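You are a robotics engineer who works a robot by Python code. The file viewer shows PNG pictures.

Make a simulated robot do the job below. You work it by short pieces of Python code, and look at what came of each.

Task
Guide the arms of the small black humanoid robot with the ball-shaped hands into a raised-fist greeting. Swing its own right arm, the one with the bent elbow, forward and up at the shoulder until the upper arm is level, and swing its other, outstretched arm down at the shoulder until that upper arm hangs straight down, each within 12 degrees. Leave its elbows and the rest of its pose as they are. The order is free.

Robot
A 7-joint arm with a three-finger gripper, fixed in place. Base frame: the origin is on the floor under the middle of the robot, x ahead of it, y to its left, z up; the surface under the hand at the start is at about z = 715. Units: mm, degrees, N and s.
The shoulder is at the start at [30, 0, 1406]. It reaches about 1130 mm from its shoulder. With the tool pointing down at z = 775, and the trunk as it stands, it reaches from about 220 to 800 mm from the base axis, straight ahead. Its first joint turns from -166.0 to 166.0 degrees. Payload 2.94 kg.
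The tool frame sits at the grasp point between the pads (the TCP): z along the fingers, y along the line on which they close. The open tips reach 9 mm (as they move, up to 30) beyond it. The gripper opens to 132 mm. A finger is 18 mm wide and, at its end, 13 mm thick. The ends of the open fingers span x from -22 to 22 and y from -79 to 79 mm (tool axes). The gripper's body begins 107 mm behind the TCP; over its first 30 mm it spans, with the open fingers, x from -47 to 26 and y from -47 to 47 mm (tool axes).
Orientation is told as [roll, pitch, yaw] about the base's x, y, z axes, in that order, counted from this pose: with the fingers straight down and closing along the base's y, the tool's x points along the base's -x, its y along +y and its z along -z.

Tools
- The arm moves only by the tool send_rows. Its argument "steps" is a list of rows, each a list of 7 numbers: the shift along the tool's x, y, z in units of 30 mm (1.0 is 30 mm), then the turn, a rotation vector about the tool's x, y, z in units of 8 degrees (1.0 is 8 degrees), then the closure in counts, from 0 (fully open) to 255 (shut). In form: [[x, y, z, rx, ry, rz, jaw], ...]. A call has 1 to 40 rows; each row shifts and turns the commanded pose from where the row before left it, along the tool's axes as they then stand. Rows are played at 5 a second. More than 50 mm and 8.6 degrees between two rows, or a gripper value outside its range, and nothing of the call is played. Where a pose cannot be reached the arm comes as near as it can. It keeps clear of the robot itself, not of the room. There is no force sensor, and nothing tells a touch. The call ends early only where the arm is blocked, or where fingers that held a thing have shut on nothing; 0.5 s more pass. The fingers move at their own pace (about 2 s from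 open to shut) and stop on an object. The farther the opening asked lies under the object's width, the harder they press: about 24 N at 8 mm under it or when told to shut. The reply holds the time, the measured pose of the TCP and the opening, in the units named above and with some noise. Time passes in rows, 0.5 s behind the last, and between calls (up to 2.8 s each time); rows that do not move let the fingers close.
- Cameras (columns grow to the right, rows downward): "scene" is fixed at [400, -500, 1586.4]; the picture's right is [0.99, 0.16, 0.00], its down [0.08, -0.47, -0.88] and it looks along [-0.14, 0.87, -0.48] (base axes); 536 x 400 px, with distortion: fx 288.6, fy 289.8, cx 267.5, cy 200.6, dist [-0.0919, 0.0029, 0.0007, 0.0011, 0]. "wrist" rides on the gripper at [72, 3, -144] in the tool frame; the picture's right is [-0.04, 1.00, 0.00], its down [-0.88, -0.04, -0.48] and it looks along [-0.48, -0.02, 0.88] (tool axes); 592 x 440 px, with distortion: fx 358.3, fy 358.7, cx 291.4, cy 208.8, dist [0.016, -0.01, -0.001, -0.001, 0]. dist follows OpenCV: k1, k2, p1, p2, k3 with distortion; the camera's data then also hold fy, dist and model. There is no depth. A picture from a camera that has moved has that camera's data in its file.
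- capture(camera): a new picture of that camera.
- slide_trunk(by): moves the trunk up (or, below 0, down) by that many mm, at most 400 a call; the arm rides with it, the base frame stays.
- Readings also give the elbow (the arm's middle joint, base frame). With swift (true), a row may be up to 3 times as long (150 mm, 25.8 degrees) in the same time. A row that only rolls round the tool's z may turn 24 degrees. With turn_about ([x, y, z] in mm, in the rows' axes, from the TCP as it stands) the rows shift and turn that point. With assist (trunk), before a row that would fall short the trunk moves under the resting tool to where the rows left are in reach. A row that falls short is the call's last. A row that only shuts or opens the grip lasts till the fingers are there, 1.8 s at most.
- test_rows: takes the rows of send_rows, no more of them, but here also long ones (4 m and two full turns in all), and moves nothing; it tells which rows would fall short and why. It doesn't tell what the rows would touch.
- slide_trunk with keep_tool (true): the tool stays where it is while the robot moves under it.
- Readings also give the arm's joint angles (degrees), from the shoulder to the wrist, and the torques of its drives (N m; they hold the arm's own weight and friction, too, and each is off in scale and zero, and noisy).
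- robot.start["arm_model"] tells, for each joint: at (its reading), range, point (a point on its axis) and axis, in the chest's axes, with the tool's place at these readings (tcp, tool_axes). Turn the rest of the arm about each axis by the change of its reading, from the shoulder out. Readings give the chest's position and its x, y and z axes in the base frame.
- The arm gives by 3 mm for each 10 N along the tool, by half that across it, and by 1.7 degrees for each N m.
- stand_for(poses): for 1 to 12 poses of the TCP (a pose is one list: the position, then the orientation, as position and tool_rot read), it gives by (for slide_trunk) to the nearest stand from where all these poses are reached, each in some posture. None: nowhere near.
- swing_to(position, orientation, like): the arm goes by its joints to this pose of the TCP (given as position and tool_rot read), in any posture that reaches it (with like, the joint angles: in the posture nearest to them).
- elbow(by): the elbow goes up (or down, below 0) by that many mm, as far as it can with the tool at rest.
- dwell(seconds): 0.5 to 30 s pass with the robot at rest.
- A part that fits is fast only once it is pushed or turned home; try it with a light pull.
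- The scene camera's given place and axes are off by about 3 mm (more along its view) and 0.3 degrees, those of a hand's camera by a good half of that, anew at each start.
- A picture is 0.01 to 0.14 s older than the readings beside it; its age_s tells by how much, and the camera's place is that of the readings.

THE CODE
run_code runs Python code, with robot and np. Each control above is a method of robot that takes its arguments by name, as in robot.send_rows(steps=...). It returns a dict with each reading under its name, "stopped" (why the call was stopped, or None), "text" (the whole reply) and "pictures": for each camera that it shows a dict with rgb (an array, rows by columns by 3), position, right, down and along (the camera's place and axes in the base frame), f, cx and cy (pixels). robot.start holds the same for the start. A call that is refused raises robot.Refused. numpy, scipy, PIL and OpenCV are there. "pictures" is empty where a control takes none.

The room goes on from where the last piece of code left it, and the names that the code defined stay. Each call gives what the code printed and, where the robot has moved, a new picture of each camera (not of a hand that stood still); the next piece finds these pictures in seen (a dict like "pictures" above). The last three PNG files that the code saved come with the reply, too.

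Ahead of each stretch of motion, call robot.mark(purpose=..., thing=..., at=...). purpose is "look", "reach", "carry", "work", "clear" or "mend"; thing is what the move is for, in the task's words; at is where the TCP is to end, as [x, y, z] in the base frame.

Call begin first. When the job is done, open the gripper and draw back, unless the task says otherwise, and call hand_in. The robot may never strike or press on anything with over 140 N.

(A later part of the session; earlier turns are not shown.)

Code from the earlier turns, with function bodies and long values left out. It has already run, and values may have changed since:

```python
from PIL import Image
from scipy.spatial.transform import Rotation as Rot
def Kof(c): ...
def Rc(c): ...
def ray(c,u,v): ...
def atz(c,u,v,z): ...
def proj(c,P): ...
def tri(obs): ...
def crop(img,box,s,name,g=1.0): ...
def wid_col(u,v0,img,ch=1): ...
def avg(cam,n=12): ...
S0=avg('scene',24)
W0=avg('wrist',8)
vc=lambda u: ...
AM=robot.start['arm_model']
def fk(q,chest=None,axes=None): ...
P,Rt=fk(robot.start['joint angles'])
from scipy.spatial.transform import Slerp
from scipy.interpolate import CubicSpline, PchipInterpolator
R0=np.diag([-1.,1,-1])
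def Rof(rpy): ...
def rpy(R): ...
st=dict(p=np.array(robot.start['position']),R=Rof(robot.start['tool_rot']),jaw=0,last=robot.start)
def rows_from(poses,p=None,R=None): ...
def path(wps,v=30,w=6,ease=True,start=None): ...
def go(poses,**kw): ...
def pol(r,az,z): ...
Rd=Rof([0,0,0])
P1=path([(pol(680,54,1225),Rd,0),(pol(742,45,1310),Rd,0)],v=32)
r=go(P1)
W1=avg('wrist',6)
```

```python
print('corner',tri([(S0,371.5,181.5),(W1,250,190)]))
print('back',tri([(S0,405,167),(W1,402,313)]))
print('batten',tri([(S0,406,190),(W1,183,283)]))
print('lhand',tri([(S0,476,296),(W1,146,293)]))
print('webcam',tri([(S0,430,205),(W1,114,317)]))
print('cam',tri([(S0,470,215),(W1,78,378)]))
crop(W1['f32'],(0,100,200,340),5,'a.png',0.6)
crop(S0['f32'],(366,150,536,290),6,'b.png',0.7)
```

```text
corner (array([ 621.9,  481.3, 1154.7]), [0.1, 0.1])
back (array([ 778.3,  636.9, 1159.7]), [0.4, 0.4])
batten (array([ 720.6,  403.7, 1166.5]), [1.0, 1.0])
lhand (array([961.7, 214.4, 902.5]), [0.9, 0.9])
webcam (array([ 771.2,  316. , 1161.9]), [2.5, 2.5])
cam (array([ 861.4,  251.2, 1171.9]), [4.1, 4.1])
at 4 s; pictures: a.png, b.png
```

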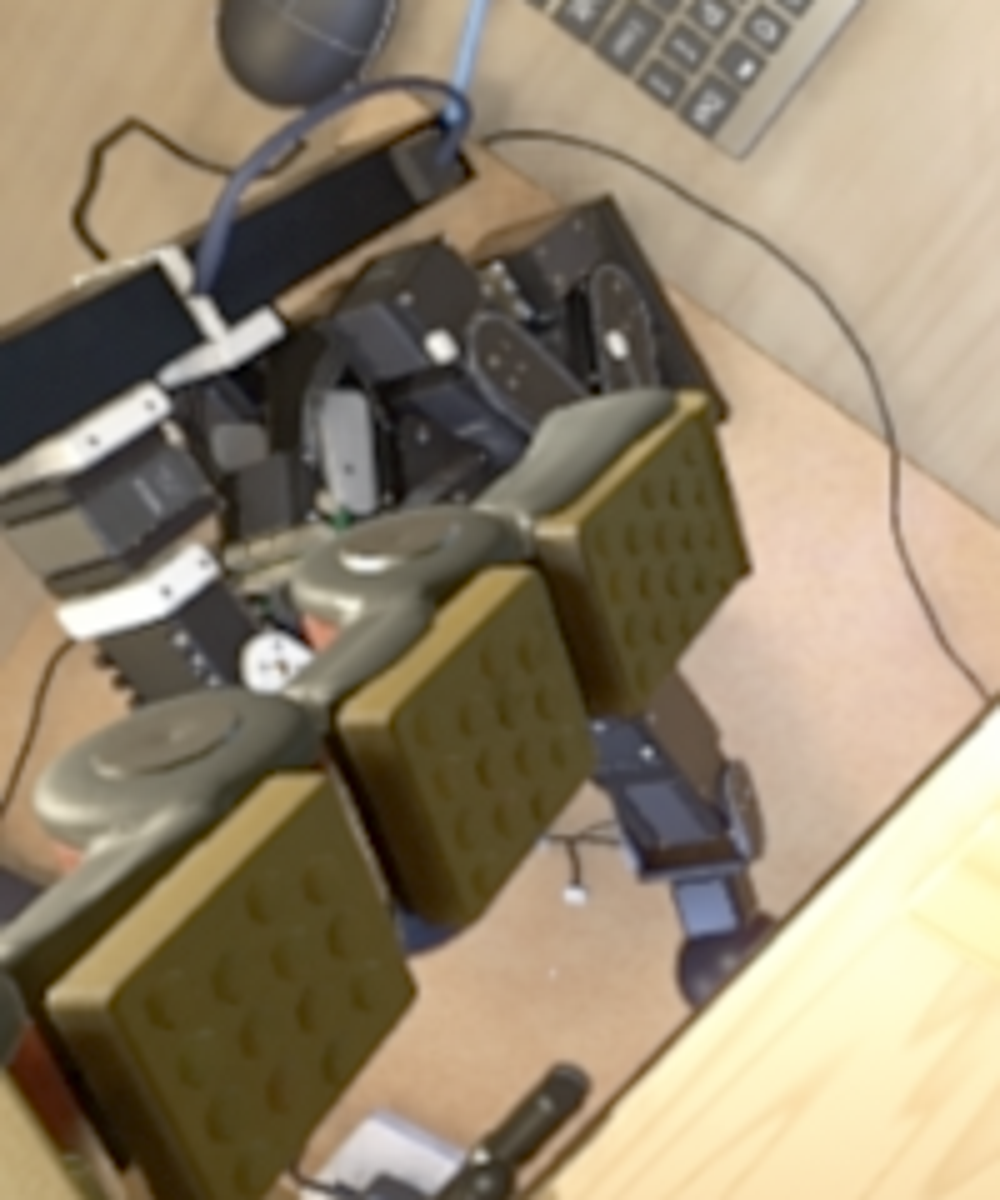

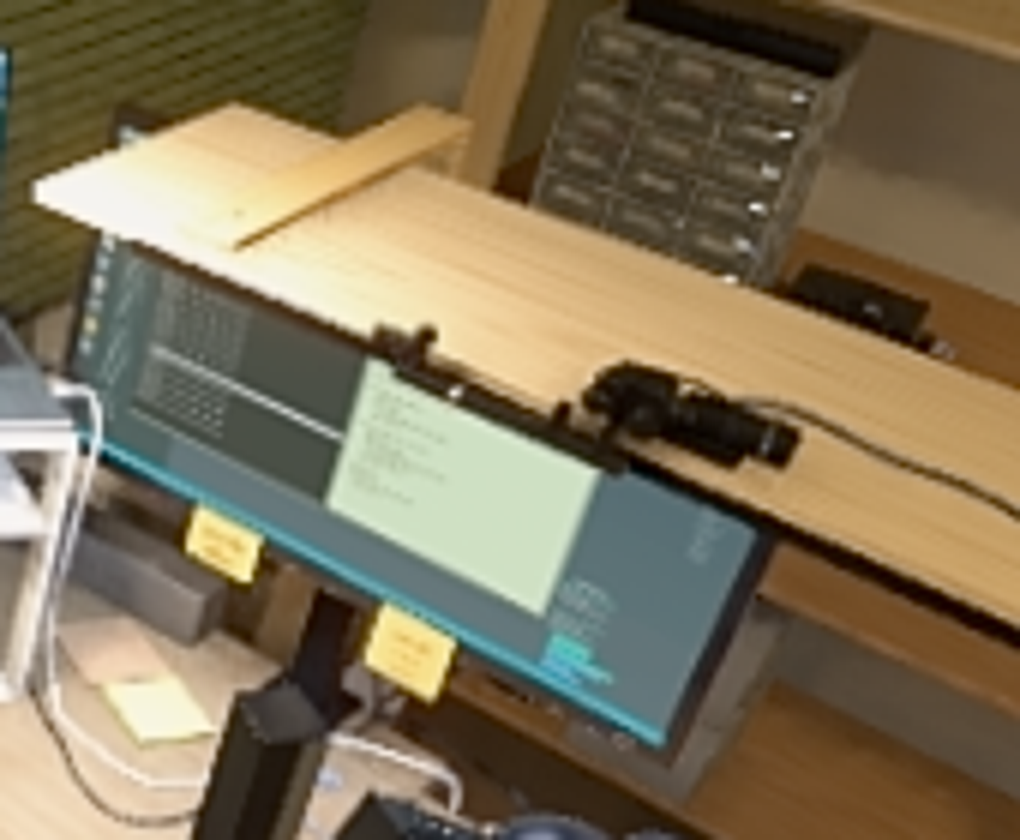

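```python
P=path([(pol(748,36,1315),Rd,0),(pol(745,26,1312),Rd,0),(pol(745,15,1290),Rd,0)],v=36)
robot.mark(purpose="reach",thing="the humanoid's arms, by way of an arc round the lamp",at=[float(x) for x in P[-1][0]])
r=go(P)
S2=avg('scene',4);W2=avg('wrist',8)
crop(W2['f32'],(130,0,370,260),4.5,'a.png',0.6)
print(fk(r['joint angles'],r['chest position'],r['chest axes'])[0])
```

```text
time_s: 6.4
position: [750.3, 192.2, 1289.1]
tool_rot: [0.2, -0.1, 0.1]
finger_gap: 132.2
joint angles: [-14.9, 36.7, 16.7, 59.4, 0.1, 66.7, 14.8]
joint torques: [-0.62, -34.62, -29.12, -12.65, -0.14, -0.32, -0.7]
elbow: [358.1, 86.7, 1684.4]
joints allow a turn about the tool's z of: [150.0, -180.0]
trunk travel left (down, up): [-470.0, 70.0]
chest position: [9.7, 2.9, 1404.5]
chest axes: [[1.0, 0.0, -0.0062], [0.0, 1.0, -0.0024], [0.0062, 0.0024, 1.0]]
err [ 0.69 -0.62 -0.9 ] 0.25 stopped None
[[  34.6    -3.52 1227.45]
 [  35.16   -3.91 1405.46]
 [ 164.79   29.97 1584.5 ]
 [ 362.5    82.32 1684.03]
 [ 495.72  117.76 1670.83]
 [ 745.46  184.58 1561.48]
 [ 745.81  185.   1491.48]
 [ 746.8   186.2  1293.47]]
at 6 s; pictures: scene, wrist, a.png
```

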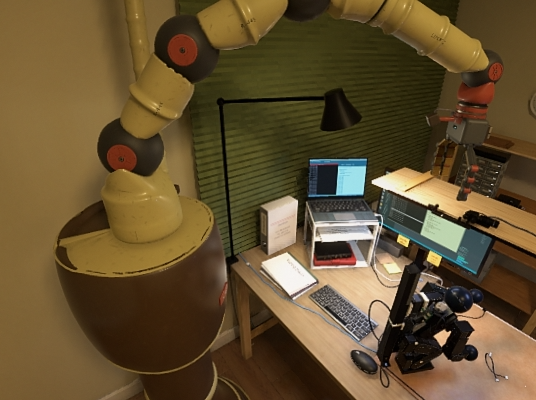

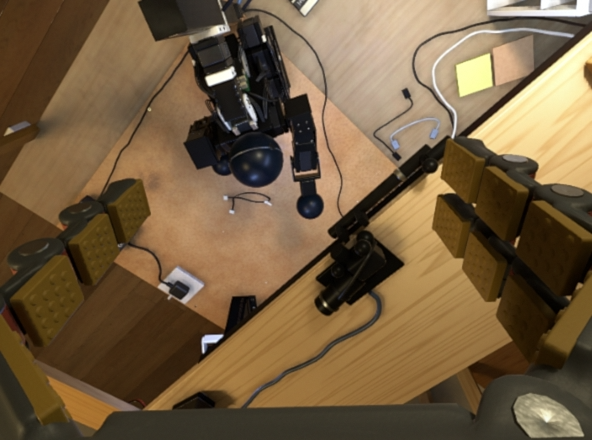

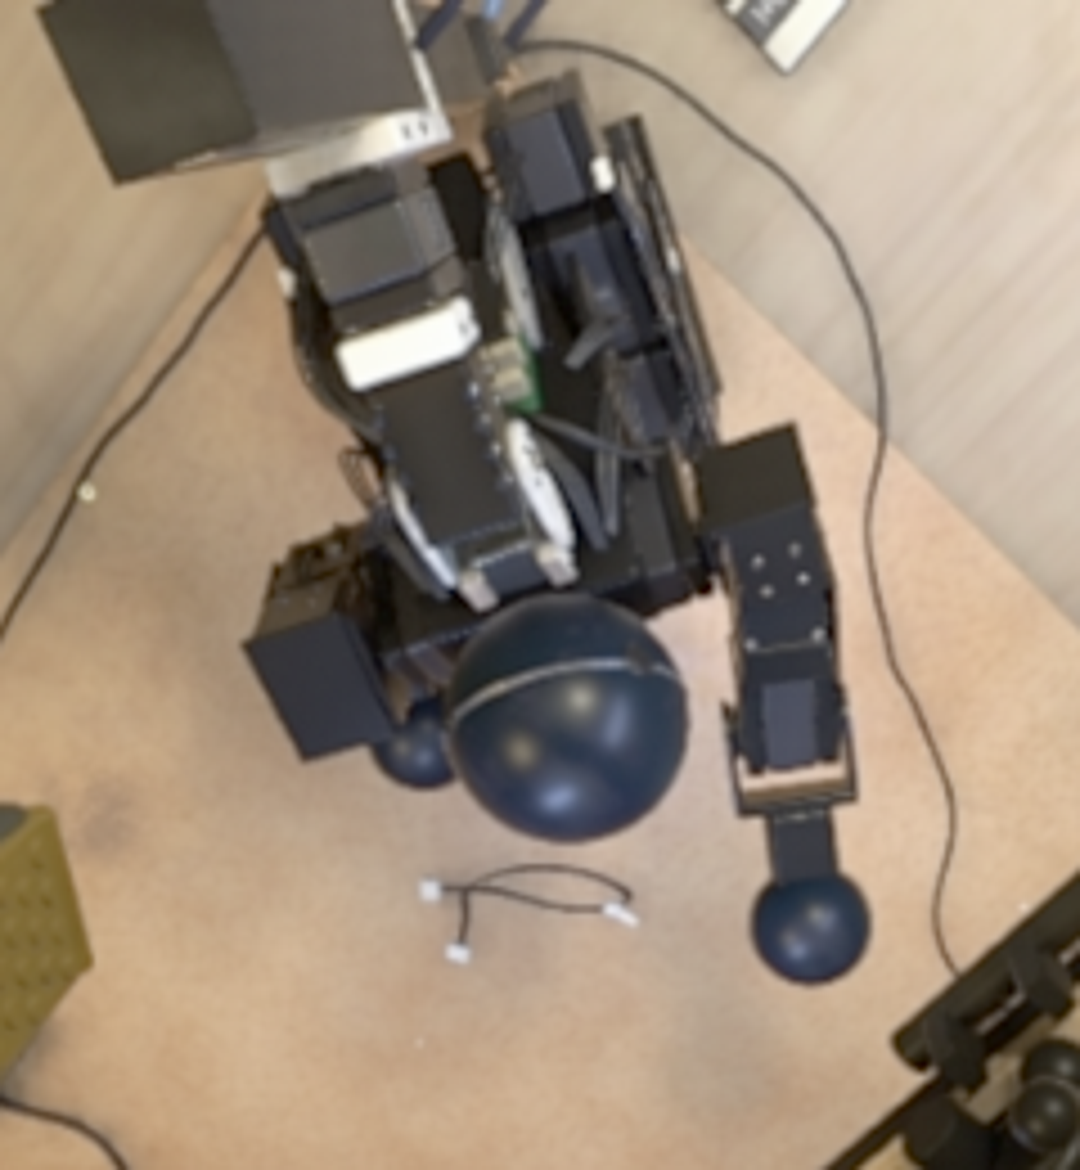

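```python
def px(c,box,s): return lambda X,Y:(c,box[0]+X/s-0.5,box[1]+Y/s-0.5)
w2=px(W2,(130,0),4.5); s7=px(S0,(366,250),7); w1=px(W1,(0,100),5); w0=px(W0,(0,240),5)
print('head',tri([w2(568,717),s7(650,345)]))
print('lhand',tri([w2(811,926),s7(772,320),w1(730,965)]))
print('rhand',tri([w2(422,742),s7(728,718)]))
print('R top outer back',tri([w2(247,645),s7(672,580)]))
print('R top outer front',tri([w2(303,761),s7(757,562)]))
print('R top inner front',tri([w2(393,733),s7(708,495)]))
print('R top inner back',tri([w2(338,612),s7(628,508)]))
print('L top outer',tri([w2(793,424),s7(385,285)]),tri([w2(813,504),s7(433,226)]))
print('post',tri([w2(117,184),s7(378,148)]),tri([w2(42,8),s7(308,168)]))
crop(S0['f32'],(430,305,490,370),16,'a.png',0.45)
crop(W2['f32'],(170,100,250,185),12,'b.png',0.45)
crop(W2['f32'],(265,85,345,225),8,'c.png',0.45)
```

```text
head (array([855.1, 138.8, 959.3]), [1.3, 1.3])
lhand (array([959.3, 215. , 904.9]), [0.5, 1.9, 1.6])
rhand (array([912.3,  63.5, 821.4]), [0.9, 0.9])
R top outer back (array([834.3,  37.3, 937.9]), [0.5, 0.5])
R top outer front (array([873.1,  48.7, 937.9]), [0.4, 0.4])
R top inner front (array([864.7,  79.5, 938.8]), [0.1, 0.1])
R top inner back (array([825.3,  67.9, 941.2]), [2.0, 2.0])
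L top outer (array([778.7, 212. , 911.6]), [0.7, 0.7]) (array([794.2, 216.9, 944.8]), [0.8, 0.8])
post (array([ 692.4,   82. , 1099.5]), [1.9, 1.9]) (array([ 665. ,   73.1, 1095.4]), [0.6, 0.6])
at 6 s; pictures: a.png, b.png, c.png
```

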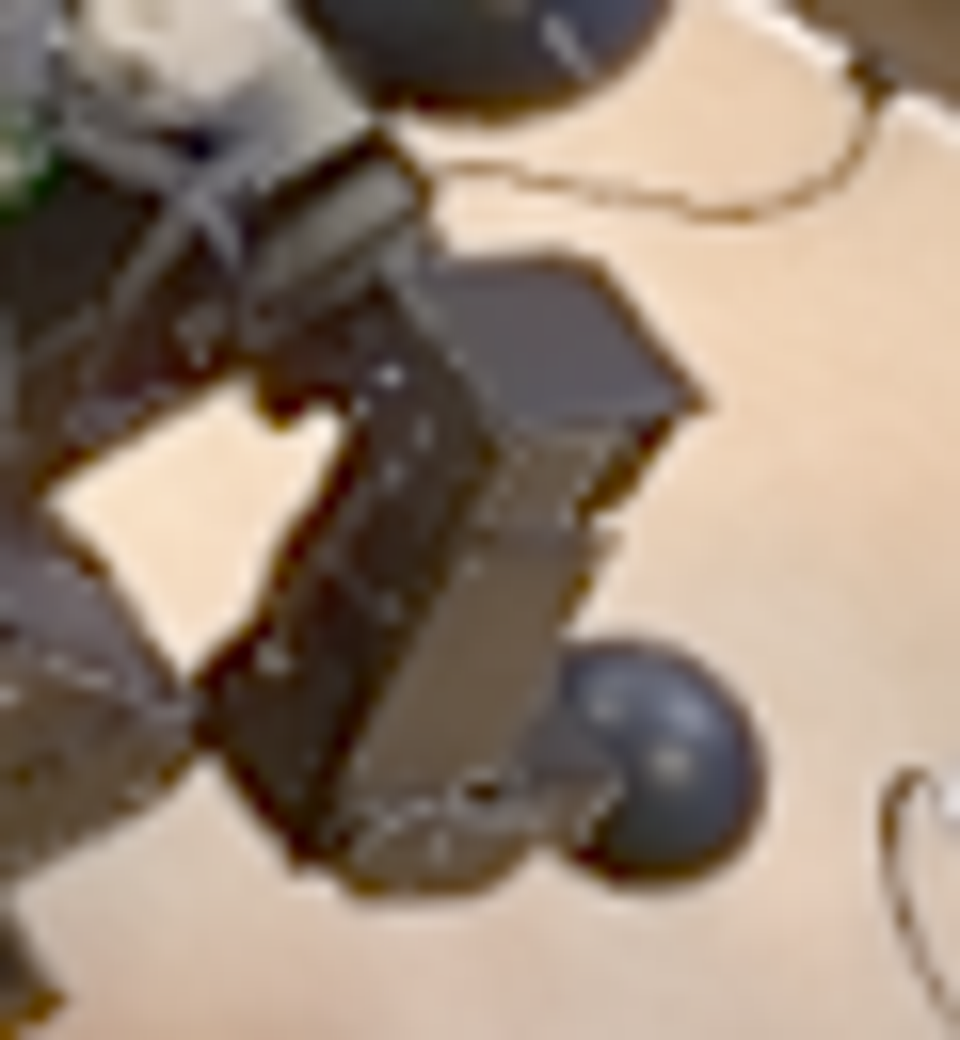

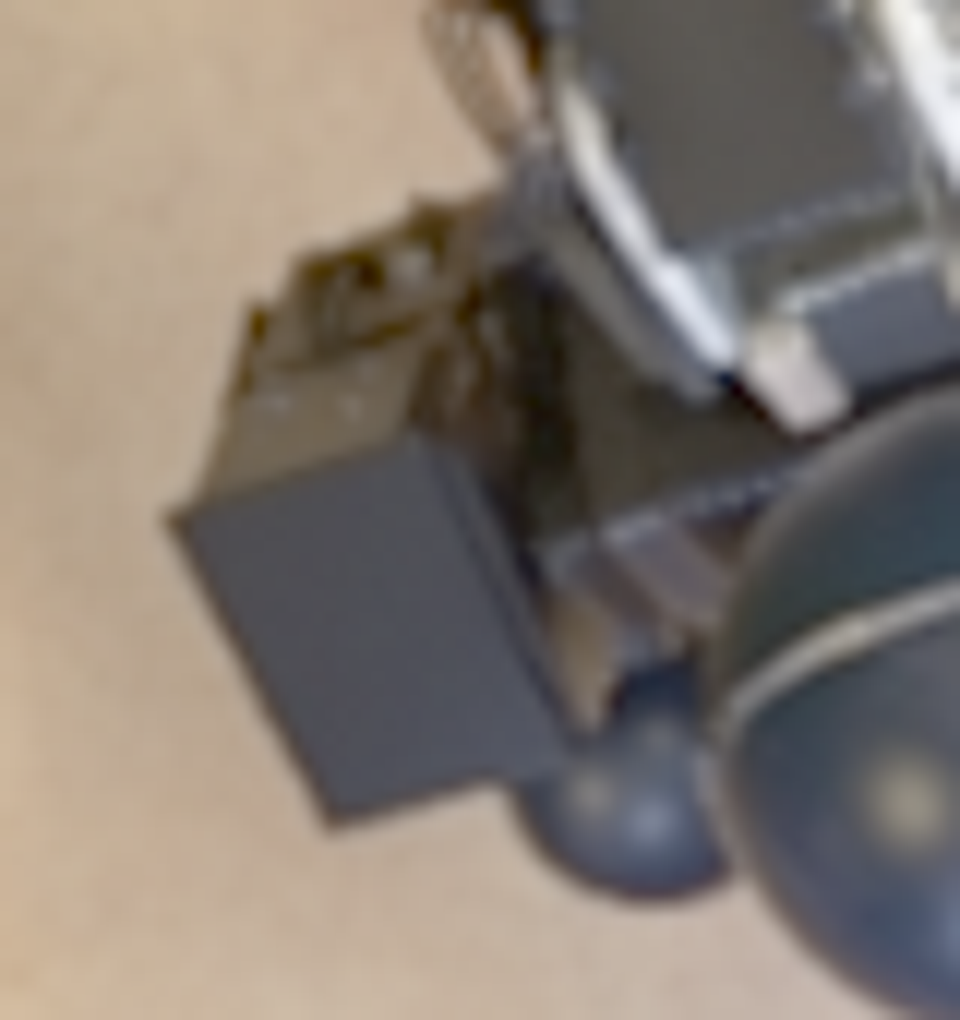

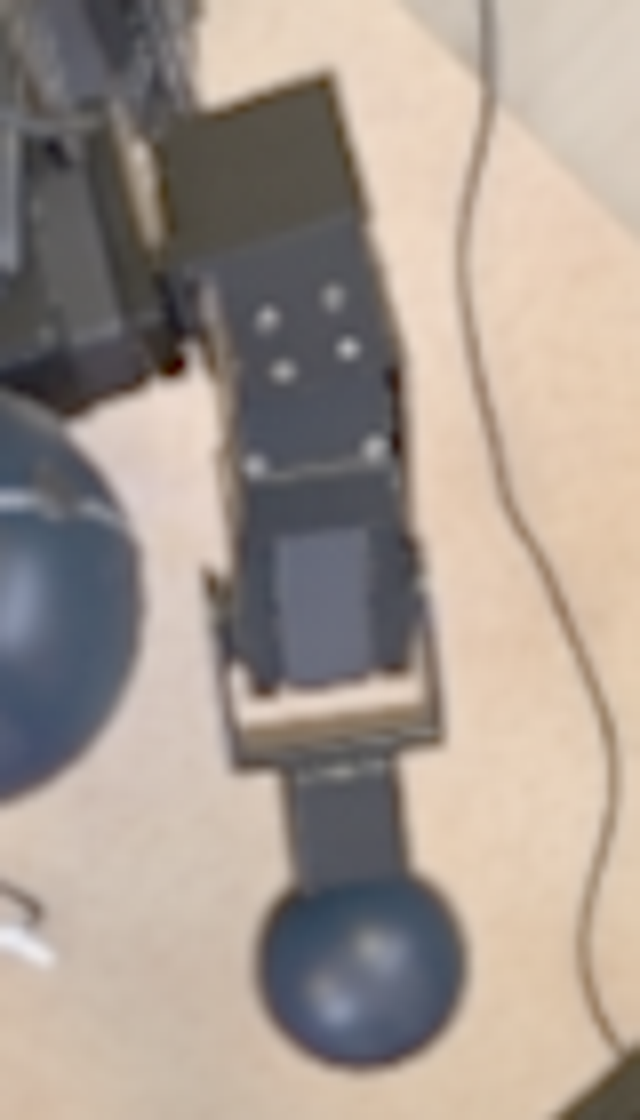

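```python
hd=np.radians(15.8);O=np.array([719.5,99.5,0]);HB=np.array([[np.cos(hd),-np.sin(hd),0],[np.sin(hd),np.cos(hd),0],[0,0,1]])
toH=lambda P:(np.array(P)-O)@HB
toB=lambda h:np.array(h)@HB.T+O
s6=px(S0,(366,150),6)
print('bar R end',tri([(W2,331,233),s6(622,470)]))
print('bar L end',tri([(W2,427,149),s6(378,335),(W1,114,316)]))
print('loop',tri([s7(75,352),w1(330,110)]),tri([s7(75,352),w1(280,140)]),tri([s7(25,420),w1(420,80)]))
print('laptop FR',tri([(S0,381,220),(W1,308,173)]), 'stand foot',atz(S0,368,267,715),atz(S0,312,269,715))
def refl(c,cen,Rr,u,v):
    o,d=ray(c,u,v);b=d@(cen-o);tt=b-np.sqrt(b*b-(cen-o)@(cen-o)+Rr*Rr);X=o+tt*d;n=(X-cen)/Rr;rf=d-2*(d@n)*n
    o2,d2=ray(S0,341,123);sol=np.linalg.lstsq(np.c_[rf,-d2],o2-X,rcond=None)[0]
    print(X+rf*sol[0],o2+d2*sol[1])
o,d=ray(*w2(568,717));H=o+d*np.linalg.norm(o-[855,139,959]);o,d2=ray(*w2(689,717));Rr=np.linalg.norm(H-o)*np.linalg.norm(np.cross(d,d2));print(Rr)
for XY in ((583,700),(523,750),(563,798)): refl(W2,H,Rr,*w2(*XY)[1:])
for n,P_ in dict(head=(855.1,138.8,959.3),lh=(959.3,215,904.9),rh=(912.3,63.5,821.4),a=(834.3,37.3,937.9),b=(873.1,48.7,937.9),c=(864.7,79.5,938.8),d=(778.7,212,911.6),e=(794.2,216.9,944.8),post=(692.4,82,1099),post2=(665,73,1095)).items(): print(n,toH(P_))
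w2c=px(W2,(265,85),8)
for n,ob in dict(brk_out=[w2c(443,742),w1(752,868)],brk_in=[w2c(232,770),w1(638,880)],screw_out=[w2c(375,448),w1(648,751)],lab1=[w2c(277,535),w1(622,782)],lab2=[w2c(366,528),w1(672,782)],lab3=[w2c(372,680),w1(714,838)]).items():
    X,e=tri(ob);print(n,toH(X),e)
crop(W0['f32'],(70,370,170,440),10,'a.png',0.5)
crop(S0['f32'],(412,272,492,312),13,'b.png',0.5)
crop(S2['f32'],(410,40,520,210),6,'c.png',0.6)
```

```text
bar R end (array([ 859.4,  225.5, 1148.2]), [0.1, 0.1])
bar L end (array([ 772.6,  309. , 1158.7]), [10.2, 8.1, 5.2])
loop (array([625.1, 166.3, 896.5]), [9.7, 9.7]) (array([626.1, 156.2, 907.8]), [5.1, 5.1]) (array([620.3, 170.3, 847.5]), [2.2, 2.2])
laptop FR (array([696.4, 542. , 959. ]), [5.8, 5.8]) stand foot [690.51 536.21 715.  ] [441.05 486.84 715.  ]
37.52785094848087
[ 522.73  346.21 1421.75] [ 477.45  343.02 1390.19]
[ 920.71 -102.18 1300.52] [ 444.28  -17.98 1474.21]
[737.75 153.7  919.87] [ 472.62  290.37 1402.44]
head [141.18   0.89 959.3 ]
lh [262.19  45.84 904.9 ]
rh [175.71 -87.14 821.4 ]
a [ 93.53 -91.11 937.9 ]
b [133.96 -90.7  937.9 ]
c [134.27 -58.78 938.8 ]
d [ 87.59  92.13 911.6 ]
e [103.84  92.63 944.8 ]
post [ -30.84   -9.46 1099.  ]
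post2 [ -59.66  -10.66 1095.  ]
brk_out [220.9   76.23 901.2 ] [0.7, 0.7]
brk_in [211.12  34.31 904.8 ] [0.1, 0.1]
screw_out [150.81  81.21 921.1 ] [0.3, 0.3]
lab1 [164.4   58.34 912.1 ] [0.1, 0.1]
lab2 [169.71  74.92 911.  ] [0.8, 0.8]
lab3 [205.69  66.19 896.6 ] [0.9, 0.9]
at 6 s; pictures: a.png, b.png, c.png
```

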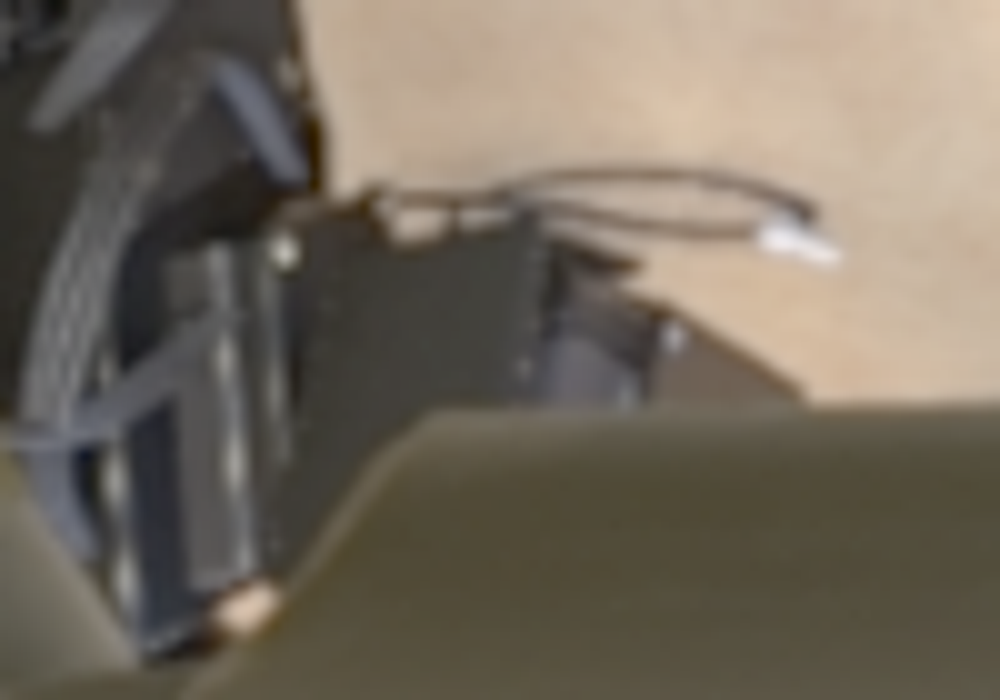

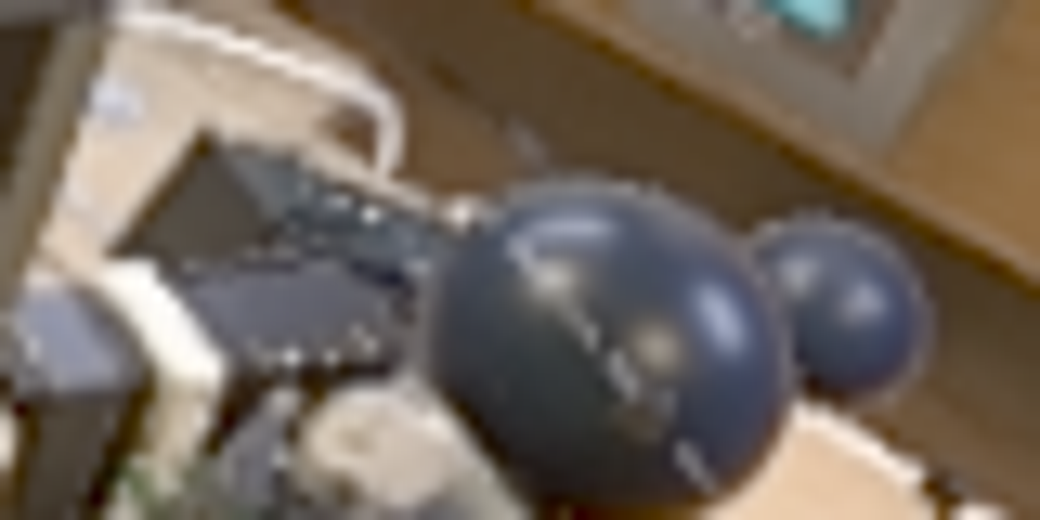

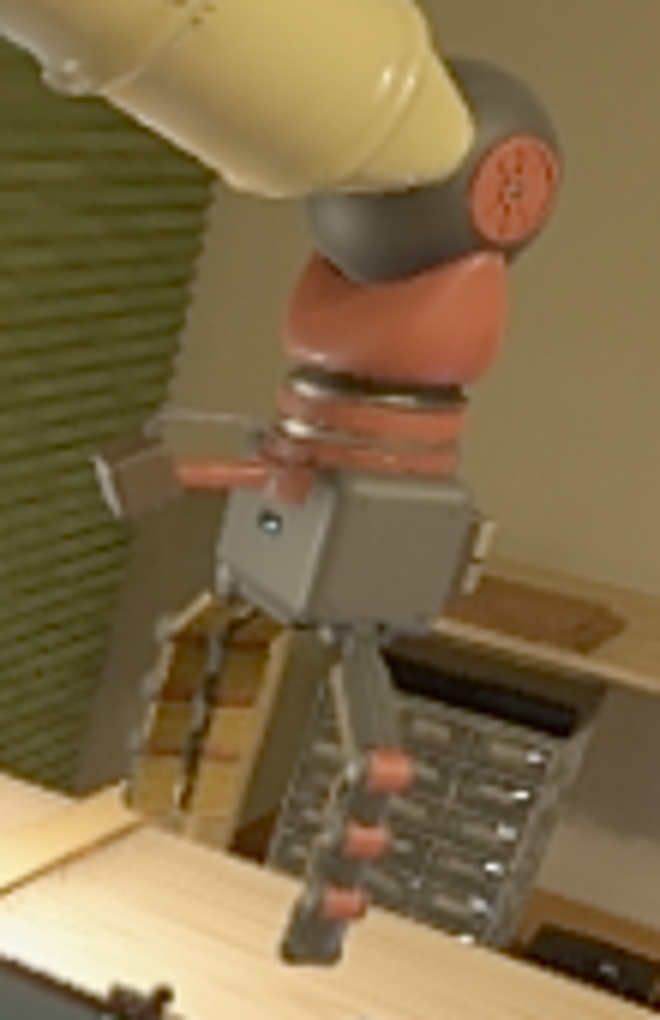

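```python
def ik(p,R,q,chest,axes):
    q=np.array(q,float)
    for it in range(40):
        P,Rt=fk(q,chest,axes);e=np.r_[(p-P[-1]),300*Rot.from_matrix(R@Rt.T).as_rotvec()]
        if np.linalg.norm(e)<0.3:break
        J=np.zeros((6,7))
        for i in range(7):
            d=q.copy();d[i]+=0.05;P2,R2=fk(d,chest,axes);J[:,i]=np.r_[P2[-1]-P[-1],300*Rot.from_matrix(R2@Rt.T).as_rotvec()]/0.05
        dq=J.T@np.linalg.solve(J@J.T+0.02*np.eye(6),e);q+=dq*min(1,5/np.abs(dq).max())
        q=np.clip(q,*np.array(AM['range']).T)
    return q,np.linalg.norm(e)
def seg(a,b,r,n=None):
    a=np.array(a,float);b=np.array(b,float);n=n or int(np.linalg.norm(b-a)/8)+2
    return np.c_[np.linspace(a,b,n),np.full(n,r)]
def hseg(a,b,r): return seg(toB(a),toB(b),r)
OBS=dict(
 lamp=np.r_[seg((78,490,1416),(443,330,1460),8),seg((443,290,1465),(443,350,1460),35),seg((470,270,1420),(475,340,1410),60)],
 shelf=np.concatenate([seg(np.array((622,481,1147))+k*np.array([.707,.707,0]),np.array((1150,-40,1147))+k*np.array([.707,.707,0]),10) for k in range(8,220,20)]),
 bar=np.r_[seg((765,318,1152),(860,224,1148),16),seg((850,260,1180),(900,220,1180),30)],
 post=hseg((-45,3,715),(-45,3,1090),22),
 stand=np.concatenate([seg((431,487,z),(696,538,z),6) for z in range(720,970,20)]),
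 loop=seg((626,160,900),(620,172,800),15),
 head=hseg((141,1,959),(141,1,959),38),
 back=np.r_[hseg((-30,0,975),(90,0,975),30),hseg((20,25,850),(105,25,915),32),hseg((20,-25,850),(105,-25,915),32)],
 legs=np.r_[hseg((0,40,820),(95,40,790),28),hseg((0,-40,820),(95,-40,790),28)])
def robot_spheres(P,p,R,jaw):
    arm=np.r_[seg(P[1],P[2],62),seg(P[2],P[3],58),seg(P[3],P[4],52),seg(P[4],P[5],45)]
    T=lambda a:p+R@np.array(a,float);g=66*(1-jaw/255)
    hand=[seg(T((0,0,-268)),T((0,0,-170)),42),seg(T((-10,-15,-140)),T((-10,15,-140)),48),seg(T((40,0,-160)),T((78,3,-155)),20)]
    fing=[]
    for x,s in((0,-1),(13,1),(-13,1)):
        fing+= [seg(T((x,s*25,-107)),T((x,s*(max(g,14)+8),-45)),11),seg(T((x,s*(max(g,14)+8),-45)),T((x,s*(g+6),22-20*g/66)),10)]
    return dict(arm=arm,hand=np.concatenate(hand),fing=np.concatenate(fing))
def check(poses,q=None,dz=0,verbose=1):
    L=st['last'];q=np.array(L['joint angles'] if q is None else q);ch=np.array(L['chest position']);ax=L['chest axes']
    off=fk(L['joint angles'],ch,ax)[0][-1]-L['position'];best={}
    for i,(p_,R_,j) in enumerate(poses):
        d=dz[i] if np.ndim(dz) else dz
        q,e=ik(p_+off,R_,q,ch+[0,0,d],ax);P=fk(q,ch+[0,0,d],ax)[0]
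        for a,A in robot_spheres(P,p_,R_,j).items():
            for b,Bm in OBS.items():
                D=(np.linalg.norm(A[:,None,:3]-Bm[None,:,:3],axis=2)-A[:,None,3]-Bm[None,:,3]).min()
                if D<best.get((a,b),(1e9,))[0]:best[(a,b)]=(round(D),i)
        if e>1 or (verbose and (i%verbose==0 or i==len(poses)-1)):print(i,q.round(0),round(e,1),'wrist',P[5].round(0),'elb',P[3].round(0))
    print({k:v for k,v in best.items() if v[0]<70});return q
def Rtool(beta,pitch,roll):
    # tool z: yawed beta from the humanoid's forward, pitched down; roll 0 = camera on top
    b,p_=np.radians([beta,pitch]);z=np.array([np.cos(b)*np.cos(p_),np.sin(b)*np.cos(p_),-np.sin(p_)])
    y=np.array([np.sin(b),-np.cos(b),0]);x=np.cross(y,z)
    return HB@np.c_[x,y,z]@Rot.from_euler('z',roll,degrees=True).as_matrix()
SH=np.array([114.,0,918.])
def armpt(th,s,n,l):
    t=np.radians(th);return SH+s*np.array([np.sin(t),0,-np.cos(t)])+n*np.array([np.cos(t),0,np.sin(t)])+[0,l,0]
CT=np.array([22,13,28.])
def pose_c(h,R,jaw=255,c=None): return (toB(h)-R@(CT if c is None else c),R,jaw)
RL0=Rtool(-62,25,100);RL1=Rtool(-80,25,90);print(RL0,rpy(RL0),rpy(RL1))
RA=Slerp([0,1],Rot.from_matrix([st['R'],RL0]))(0.12).as_matrix();RA=Rof([-3,-12,0])
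PA=path([((742,200,1296),RA,255)],v=5,w=1.4);print(len(PA))
q=check(PA,verbose=20)
dzs=np.linspace(0,-300,16);q=check([(PA[-1][0]+[0,0,d],RA,255) for d in dzs],q,dzs,verbose=20)
s0=(PA[-1][0]+[0,0,-300],RA,255)
Rm=Slerp([0,1],Rot.from_matrix([RA,RL0]))(0.5).as_matrix()
pre=pose_c(armpt(67.5,62,14.3,62)+[-10,35,45],RL0);print(pre[0])
PB=path([((775,205,965),Rm,255),pre],start=s0)
q=check(PB,q,-300,verbose=2)
PC=[pose_c(armpt(th,62+8*k,14.3,60),Slerp([0,1],Rot.from_matrix([RL0,RL1]))(k).as_matrix()) for k,th in zip(np.linspace(0,1,10),np.linspace(67,0,10))]
q=check(PC,q,-300,verbose=3)
```

```text
[[-0.76 -0.16  0.63]
 [-0.63  0.42 -0.65]
 [-0.16 -0.89 -0.42]] [-64.66  -9.05  39.54] [-65.    0.   25.8]
10
0 [-15.  36.  17.  60.  -0.  66.  15.] 0.0 wrist [ 743.  187. 1562.] elb [ 361.   83. 1686.]
9 [-18.  27.  22.  69.  -9.  52.  23.] 0.1 wrist [ 683.  208. 1562.] elb [ 318.   88. 1720.]
{}
0 [-18.  27.  22.  69.  -9.  52.  23.] 0.1 wrist [ 683.  208. 1562.] elb [ 318.   88. 1720.]
15 [-18.  27.  22.  69.  -9.  52.  23.] 0.1 wrist [ 683.  208. 1262.] elb [ 318.   88. 1420.]
{('arm', 'lamp'): (21, 12), ('hand', 'shelf'): (64, 15), ('hand', 'bar'): (34, 14), ('hand', 'post'): (51, 15), ('fing', 'bar'): (54, 10), ('fing', 'post'): (68, 15), ('fing', 'head'): (69, 15), ('fing', 'back'): (42, 15)}
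[854.85 264.92 979.38]
0 [-19.  27.  22.  69. -12.  51.  25.] 0.0 wrist [ 680.  219. 1256.] elb [ 319.   93. 1417.]
2 [-23.  29.  23.  68. -26.  52.  31.] 0.2 wrist [ 671.  262. 1227.] elb [ 324.  116. 1403.]
4 [-26.  32.  24.  66. -39.  54.  36.] 0.1 wrist [ 665.  301. 1197.] elb [ 331.  139. 1383.]
6 [-29.  36.  25.  63. -51.  58.  39.] 0.0 wrist [ 661.  338. 1168.] elb [ 339.  161. 1361.]
8 [-31.  42.  23.  58. -61.  63.  39.] 0.0 wrist [ 666.  381. 1136.] elb [ 352.  188. 1326.]
10 [-34.  51.  20.  50. -70.  69.  36.] 0.0 wrist [ 679.  424. 1104.] elb [ 367.  216. 1281.]
11 [-34.  53.  19.  48. -72.  70.  35.] 0.0 wrist [ 683.  434. 1097.] elb [ 370.  222. 1268.]
{('arm', 'lamp'): (-8, 4), ('arm', 'shelf'): (-15, 9), ('arm', 'bar'): (46, 6), ('hand', 'shelf'): (-13, 9), ('hand', 'bar'): (22, 5), ('hand', 'post'): (55, 0), ('fing', 'head'): (29, 7), ('fing', 'back'): (17, 6)}
0 [-31.  56.  20.  47. -75.  67.  37.] 0.0 wrist [ 703.  401. 1051.] elb [ 388.  210. 1242.]
3 [-32.  63.  17.  41. -71.  72.  33.] 0.0 wrist [ 719.  416. 1027.] elb [ 399.  219. 1204.]
6 [-32.  69.  14.  37. -68.  78.  31.] 0.2 wrist [ 727.  426. 1005.] elb [ 405.  226. 1174.]
9 [-32.  72.  13.  35. -65.  83.  29.] 0.2 wrist [728. 432. 989.] elb [ 407.  230. 1156.]
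{('arm', 'shelf'): (29, 0), ('arm', 'stand'): (63, 9), ('hand', 'shelf'): (48, 0), ('hand', 'stand'): (61, 9), ('fing', 'head'): (39, 0), ('fing', 'back'): (33, 9), ('fing', 'legs'): (44, 9)}
at 6 s; pictures: none, as the robot has not moved
```

```python
RL0=Rtool(-62,19,100);RL1=Rtool(-80,22,90)
RA=Rof([3,-14,4])
PA=path([((750,203,1298),RA,255)],v=5,w=1.7);print(len(PA))
q=check(PA,verbose=20)
DZ=-315
dzs=np.linspace(0,DZ,16);q=check([(PA[-1][0]+[0,0,d],RA,255) for d in dzs],q,dzs,verbose=20)
s0=(PA[-1][0]+[0,0,DZ],RA,255)
pre=pose_c(armpt(67.5,62,14.3,62)+[-8,38,32],RL0);print(pre[0])
WB=[((822,240,985),Rtool(-8,32,170),255),((852,258,975),Rtool(-32,20,133),255),pre]
PB=path(WB,start=s0,w=6.5)
q=check(PB,q,DZ,verbose=3)
PC=[pose_c(armpt(th,62+8*k,14.3,60),Slerp([0,1],Rot.from_matrix([RL0,RL1]))(k).as_matrix()) for k,th in zip(np.linspace(0,1,10),np.linspace(67,0,10))]
q=check(PC,q,DZ,verbose=3)
```

```text
10
0 [-15.  36.  17.  60.  -0.  66.  15.] 0.0 wrist [ 743.  185. 1562.] elb [ 360.   82. 1686.]
9 [-16.  25.  23.  70.  -0.  47.  11.] 0.0 wrist [ 683.  179. 1562.] elb [ 316.   74. 1725.]
{}
0 [-16.  25.  23.  70.  -0.  47.  11.] 0.0 wrist [ 683.  179. 1562.] elb [ 316.   74. 1725.]
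15 [-16.  25.  23.  70.  -0.  47.  11.] 0.0 wrist [ 683.  179. 1247.] elb [ 316.   74. 1410.]
{('arm', 'lamp'): (41, 11), ('hand', 'bar'): (42, 14), ('hand', 'post'): (38, 15), ('fing', 'bar'): (48, 6), ('fing', 'post'): (63, 15), ('fing', 'head'): (66, 15), ('fing', 'back'): (40, 15)}
[854.08 270.31 964.32]
0 [-16.  24.  24.  71.  -2.  43.  12.] 0.0 wrist [ 676.  182. 1244.] elb [ 311.   75. 1412.]
3 [-19.  19.  30.  76. -18.  21.  23.] 0.0 wrist [ 634.  197. 1209.] elb [ 293.   82. 1415.]
6 [-20.   2.  69.  52. -66.  11.  65.] 0.3 wrist [ 601.  203. 1152.] elb [ 256.   76. 1346.]
9 [-24.   3.  85.  31. -82.  23.  71.] 0.0 wrist [ 599.  250. 1118.] elb [ 251.   93. 1281.]
12 [-29.  14.  81.  24. -91.  39.  67.] 0.0 wrist [ 606.  310. 1082.] elb [ 274.  127. 1247.]
15 [-33.  27.  67.  24. -82.  55.  50.] 0.2 wrist [ 630.  375. 1074.] elb [ 307.  169. 1232.]
18 [-35.  45.  50.  19. -76.  72.  32.] 0.1 wrist [ 668.  438. 1060.] elb [ 345.  212. 1189.]
19 [-35.  48.  46.  18. -76.  75.  30.] 0.0 wrist [ 675.  447. 1056.] elb [ 351.  219. 1179.]
{('arm', 'lamp'): (48, 2), ('arm', 'shelf'): (27, 19), ('hand', 'shelf'): (36, 17), ('hand', 'bar'): (43, 1), ('hand', 'post'): (40, 0), ('hand', 'back'): (68, 7), ('fing', 'post'): (66, 0), ('fing', 'head'): (46, 4), ('fing', 'back'): (40, 1)}
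0 [-32.  50.  48.  18. -77.  72.  31.] 0.0 wrist [ 694.  411. 1023.] elb [ 363.  202. 1163.]
3 [-32.  59.  40.  15. -73.  77.  28.] 0.0 wrist [ 712.  425. 1004.] elb [ 378.  213. 1131.]
6 [-32.  65.  34.  13. -70.  83.  25.] 0.3 wrist [722. 434. 987.] elb [ 387.  220. 1107.]
9 [-33.  69.  31.  13. -67.  88.  23.] 0.2 wrist [725. 439. 975.] elb [ 391.  224. 1094.]
{('arm', 'shelf'): (59, 0), ('arm', 'stand'): (54, 9), ('hand', 'stand'): (52, 9), ('fing', 'head'): (40, 0), ('fing', 'back'): (33, 9), ('fing', 'legs'): (44, 9)}
at 6 s; pictures: none, as the robot has not moved
```

```python
pre=pose_c(armpt(67.5,62,14.3,62)+[-8,28,28],RL0);print(pre[0])
WB=[((815,225,992),Rtool(-24,38,150),255),((852,245,975),Rtool(-42,21,122),255),pre]
PB=path(WB,start=s0,w=6.5)
q=check([s0],[-16,25,23,70,0,47,11],DZ,verbose=0)
q=check(PB,q,DZ,verbose=2)
print(robot.test_rows(steps=rows_from(PA))['text'])
```

```text
[856.8  260.68 960.32]
{('arm', 'lamp'): (53, 0), ('hand', 'bar'): (45, 0), ('hand', 'post'): (38, 0), ('fing', 'post'): (63, 0), ('fing', 'head'): (66, 0), ('fing', 'back'): (40, 0)}
0 [-16.  25.  24.  71.  -3.  44.  13.] 0.0 wrist [ 676.  185. 1246.] elb [ 312.   77. 1411.]
2 [-19.  22.  27.  73. -17.  35.  21.] 0.0 wrist [ 651.  209. 1234.] elb [ 299.   86. 1415.]
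4 [-22.  19.  32.  73. -40.  27.  38.] 0.2 wrist [ 628.  230. 1209.] elb [ 290.   95. 1409.]
6 [-24.  14.  45.  67. -68.  25.  60.] 0.0 wrist [ 608.  245. 1175.] elb [ 281.  102. 1386.]
8 [-26.  16.  51.  60. -82.  33.  67.] 0.0 wrist [ 609.  279. 1145.] elb [ 289.  120. 1357.]
10 [-29.  23.  50.  54. -88.  44.  66.] 0.0 wrist [ 620.  321. 1109.] elb [ 309.  148. 1323.]
12 [-31.  31.  47.  49. -90.  54.  60.] 0.0 wrist [ 630.  360. 1074.] elb [ 327.  174. 1289.]
14 [-33.  42.  38.  43. -81.  64.  46.] 0.0 wrist [ 657.  406. 1065.] elb [ 350.  203. 1256.]
16 [-34.  51.  31.  37. -78.  73.  36.] 0.0 wrist [ 678.  438. 1052.] elb [ 366.  223. 1220.]
{('arm', 'lamp'): (33, 4), ('arm', 'shelf'): (27, 16), ('hand', 'shelf'): (40, 14), ('hand', 'bar'): (36, 9), ('hand', 'post'): (41, 0), ('fing', 'post'): (66, 0), ('fing', 'head'): (36, 6), ('fing', 'back'): (39, 2)}
every row is in reach
at 6 s; pictures: scene, wrist
```

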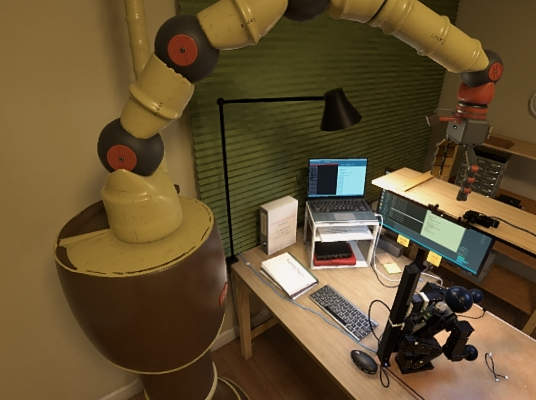

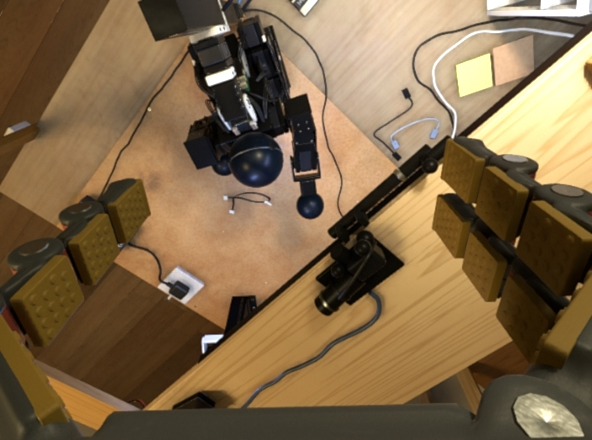

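```python
PA=[(a,b,255) for a,b,c in PA]
robot.mark(purpose="reach",thing="the humanoid's outstretched arm",at=[float(x) for x in pre[0]])
r=go(PA)
S3=avg('scene',6);W3=avg('wrist',8)
crop(W3['f32'],(0,0,592,440),2,'a.png',0.6)
crop(S3['f32'],(400,40,520,220),6,'c.png',0.6)
```

```text
time_s: 8.9
position: [752.0, 201.7, 1299.2]
tool_rot: [2.6, -13.9, 4.0]
finger_gap: 0.0
joint angles: [-15.7, 25.7, 22.8, 70.0, -0.3, 46.9, 11.5]
joint torques: [-1.0, -29.78, -29.08, -14.3, -0.11, -0.87, -0.72]
elbow: [312.9, 80.7, 1729.8]
joints allow a turn about the tool's z of: [160.0, -180.0]
trunk travel left (down, up): [-470.0, 70.0]
chest position: [7.6, 3.4, 1405.3]
chest axes: [[1.0, 0.0, -0.0054], [0.0, 1.0, -0.0024], [0.0054, 0.0024, 1.0]]
err [ 2.  -1.3  1.2] 0.41 stopped None
at 9 s; pictures: scene, wrist, a.png, c.png
```

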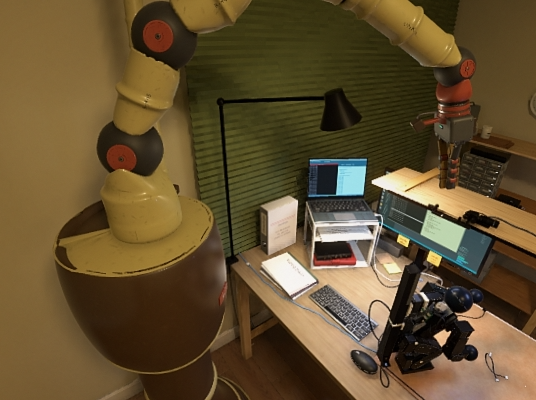

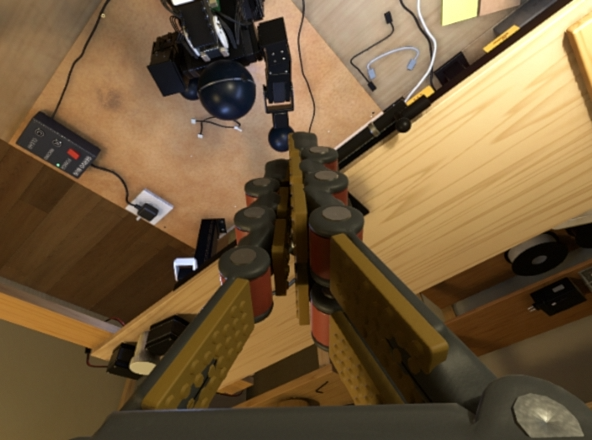

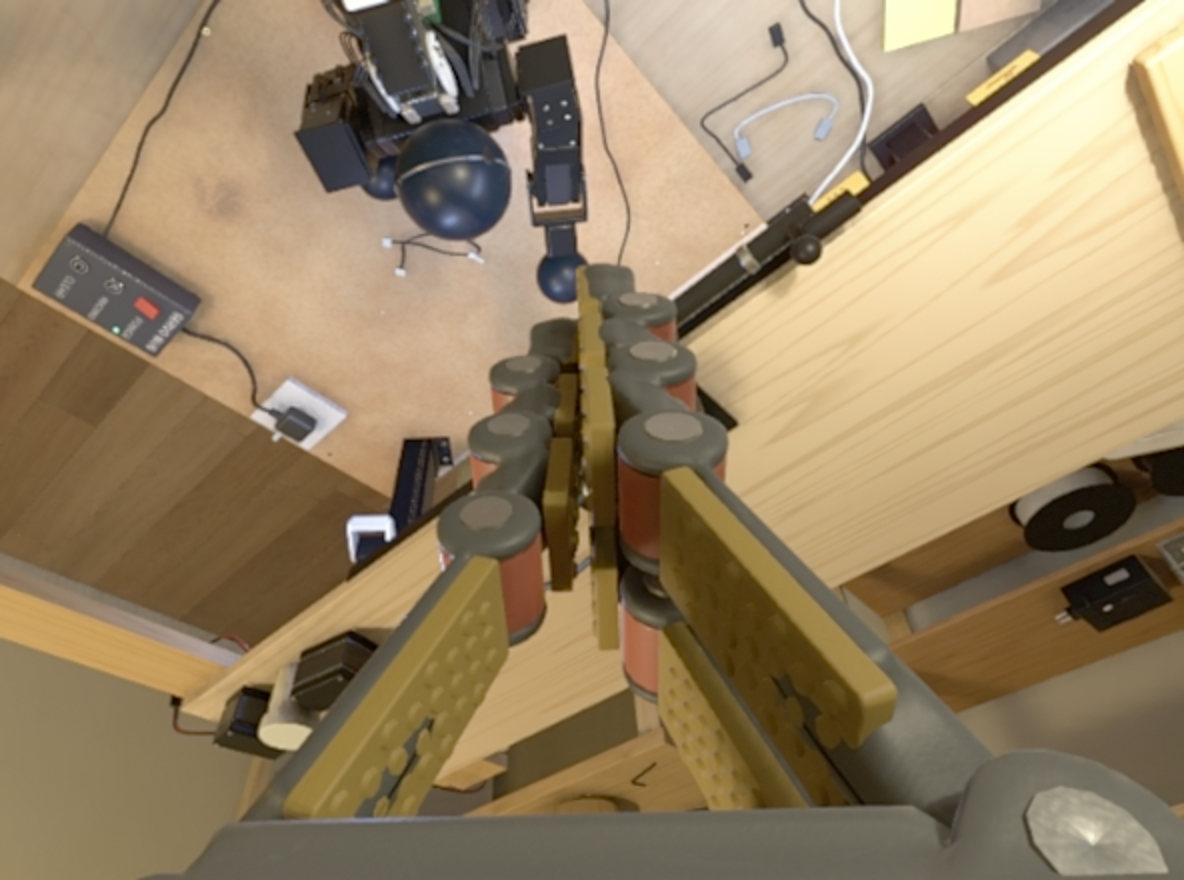

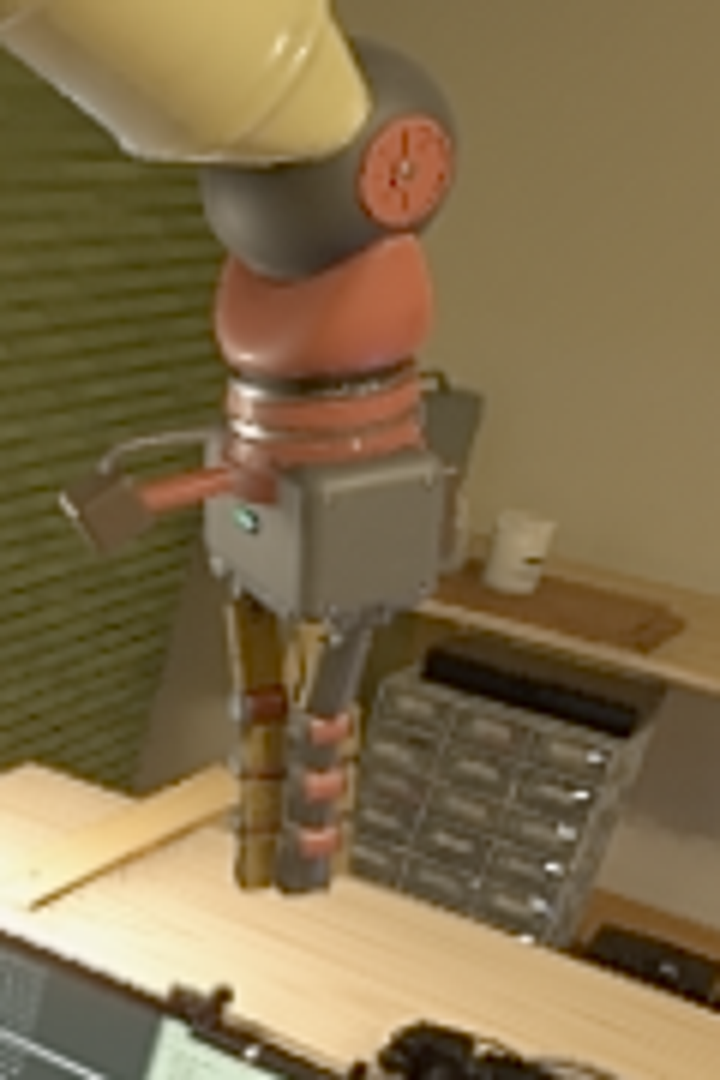

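```python
W3=avg('wrist',16)
a=(255*(W3['f32']/255)**0.7).astype(np.uint8)
im=Image.fromarray(a).crop((5,95,115,195)).resize((1100,1000),Image.LANCZOS).rotate(122,Image.BICUBIC);im.save('a.png')
crop(W3['f32'],(230,110,380,290),6,'b.png',0.6)
def intool(c,u,v,x,p=None,R=None):
    p=st['p'] if p is None else p;R=st['R'] if R is None else R
    o,d=ray(c,u,v);o=R.T@(o-p);d=R.T@d;return o+d*(x-o[0])/d[0]
for n,uv in dict(padtip=(289.5,133),tipout=(315,134),tipmid=(303,131.5),k1=(320,150),k1o=(338,152),k2=(326,175),k2o=(347,179),k3=(336,212),k3o=(363,218)).items(): print(n,intool(W3,*uv,22),intool(W3,*uv,20))
s3=px(S3,(400,40),6)
print(intool(*s3(300,893),0),intool(*s3(240,888),22),intool(*s3(285,893),9))
```

```text
padtip [22.    0.9  31.01] [20.    0.79 37.77]
tipout [22.   13.26 27.49] [20.   13.63 34.12]
tipmid [22.    7.61 32.56] [20.    7.75 39.39]
k1 [22.   14.01  4.13] [20.   14.41  9.85]
k1o [22.   21.28  0.67] [20.   21.95  6.25]
k2 [ 22.    14.24 -22.97] [ 20.    14.64 -18.31]
k2o [ 22.    21.19 -27.26] [ 20.    21.87 -22.77]
k3 [ 22.    14.79 -50.53] [ 20.    15.22 -46.95]
k3o [ 22.    21.94 -54.61] [ 20.    22.64 -51.19]
[ 0.    0.48 26.27] [22.    8.85 24.07] [ 9.   -4.94 21.45]
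at 9 s; pictures: a.png, b.png
```

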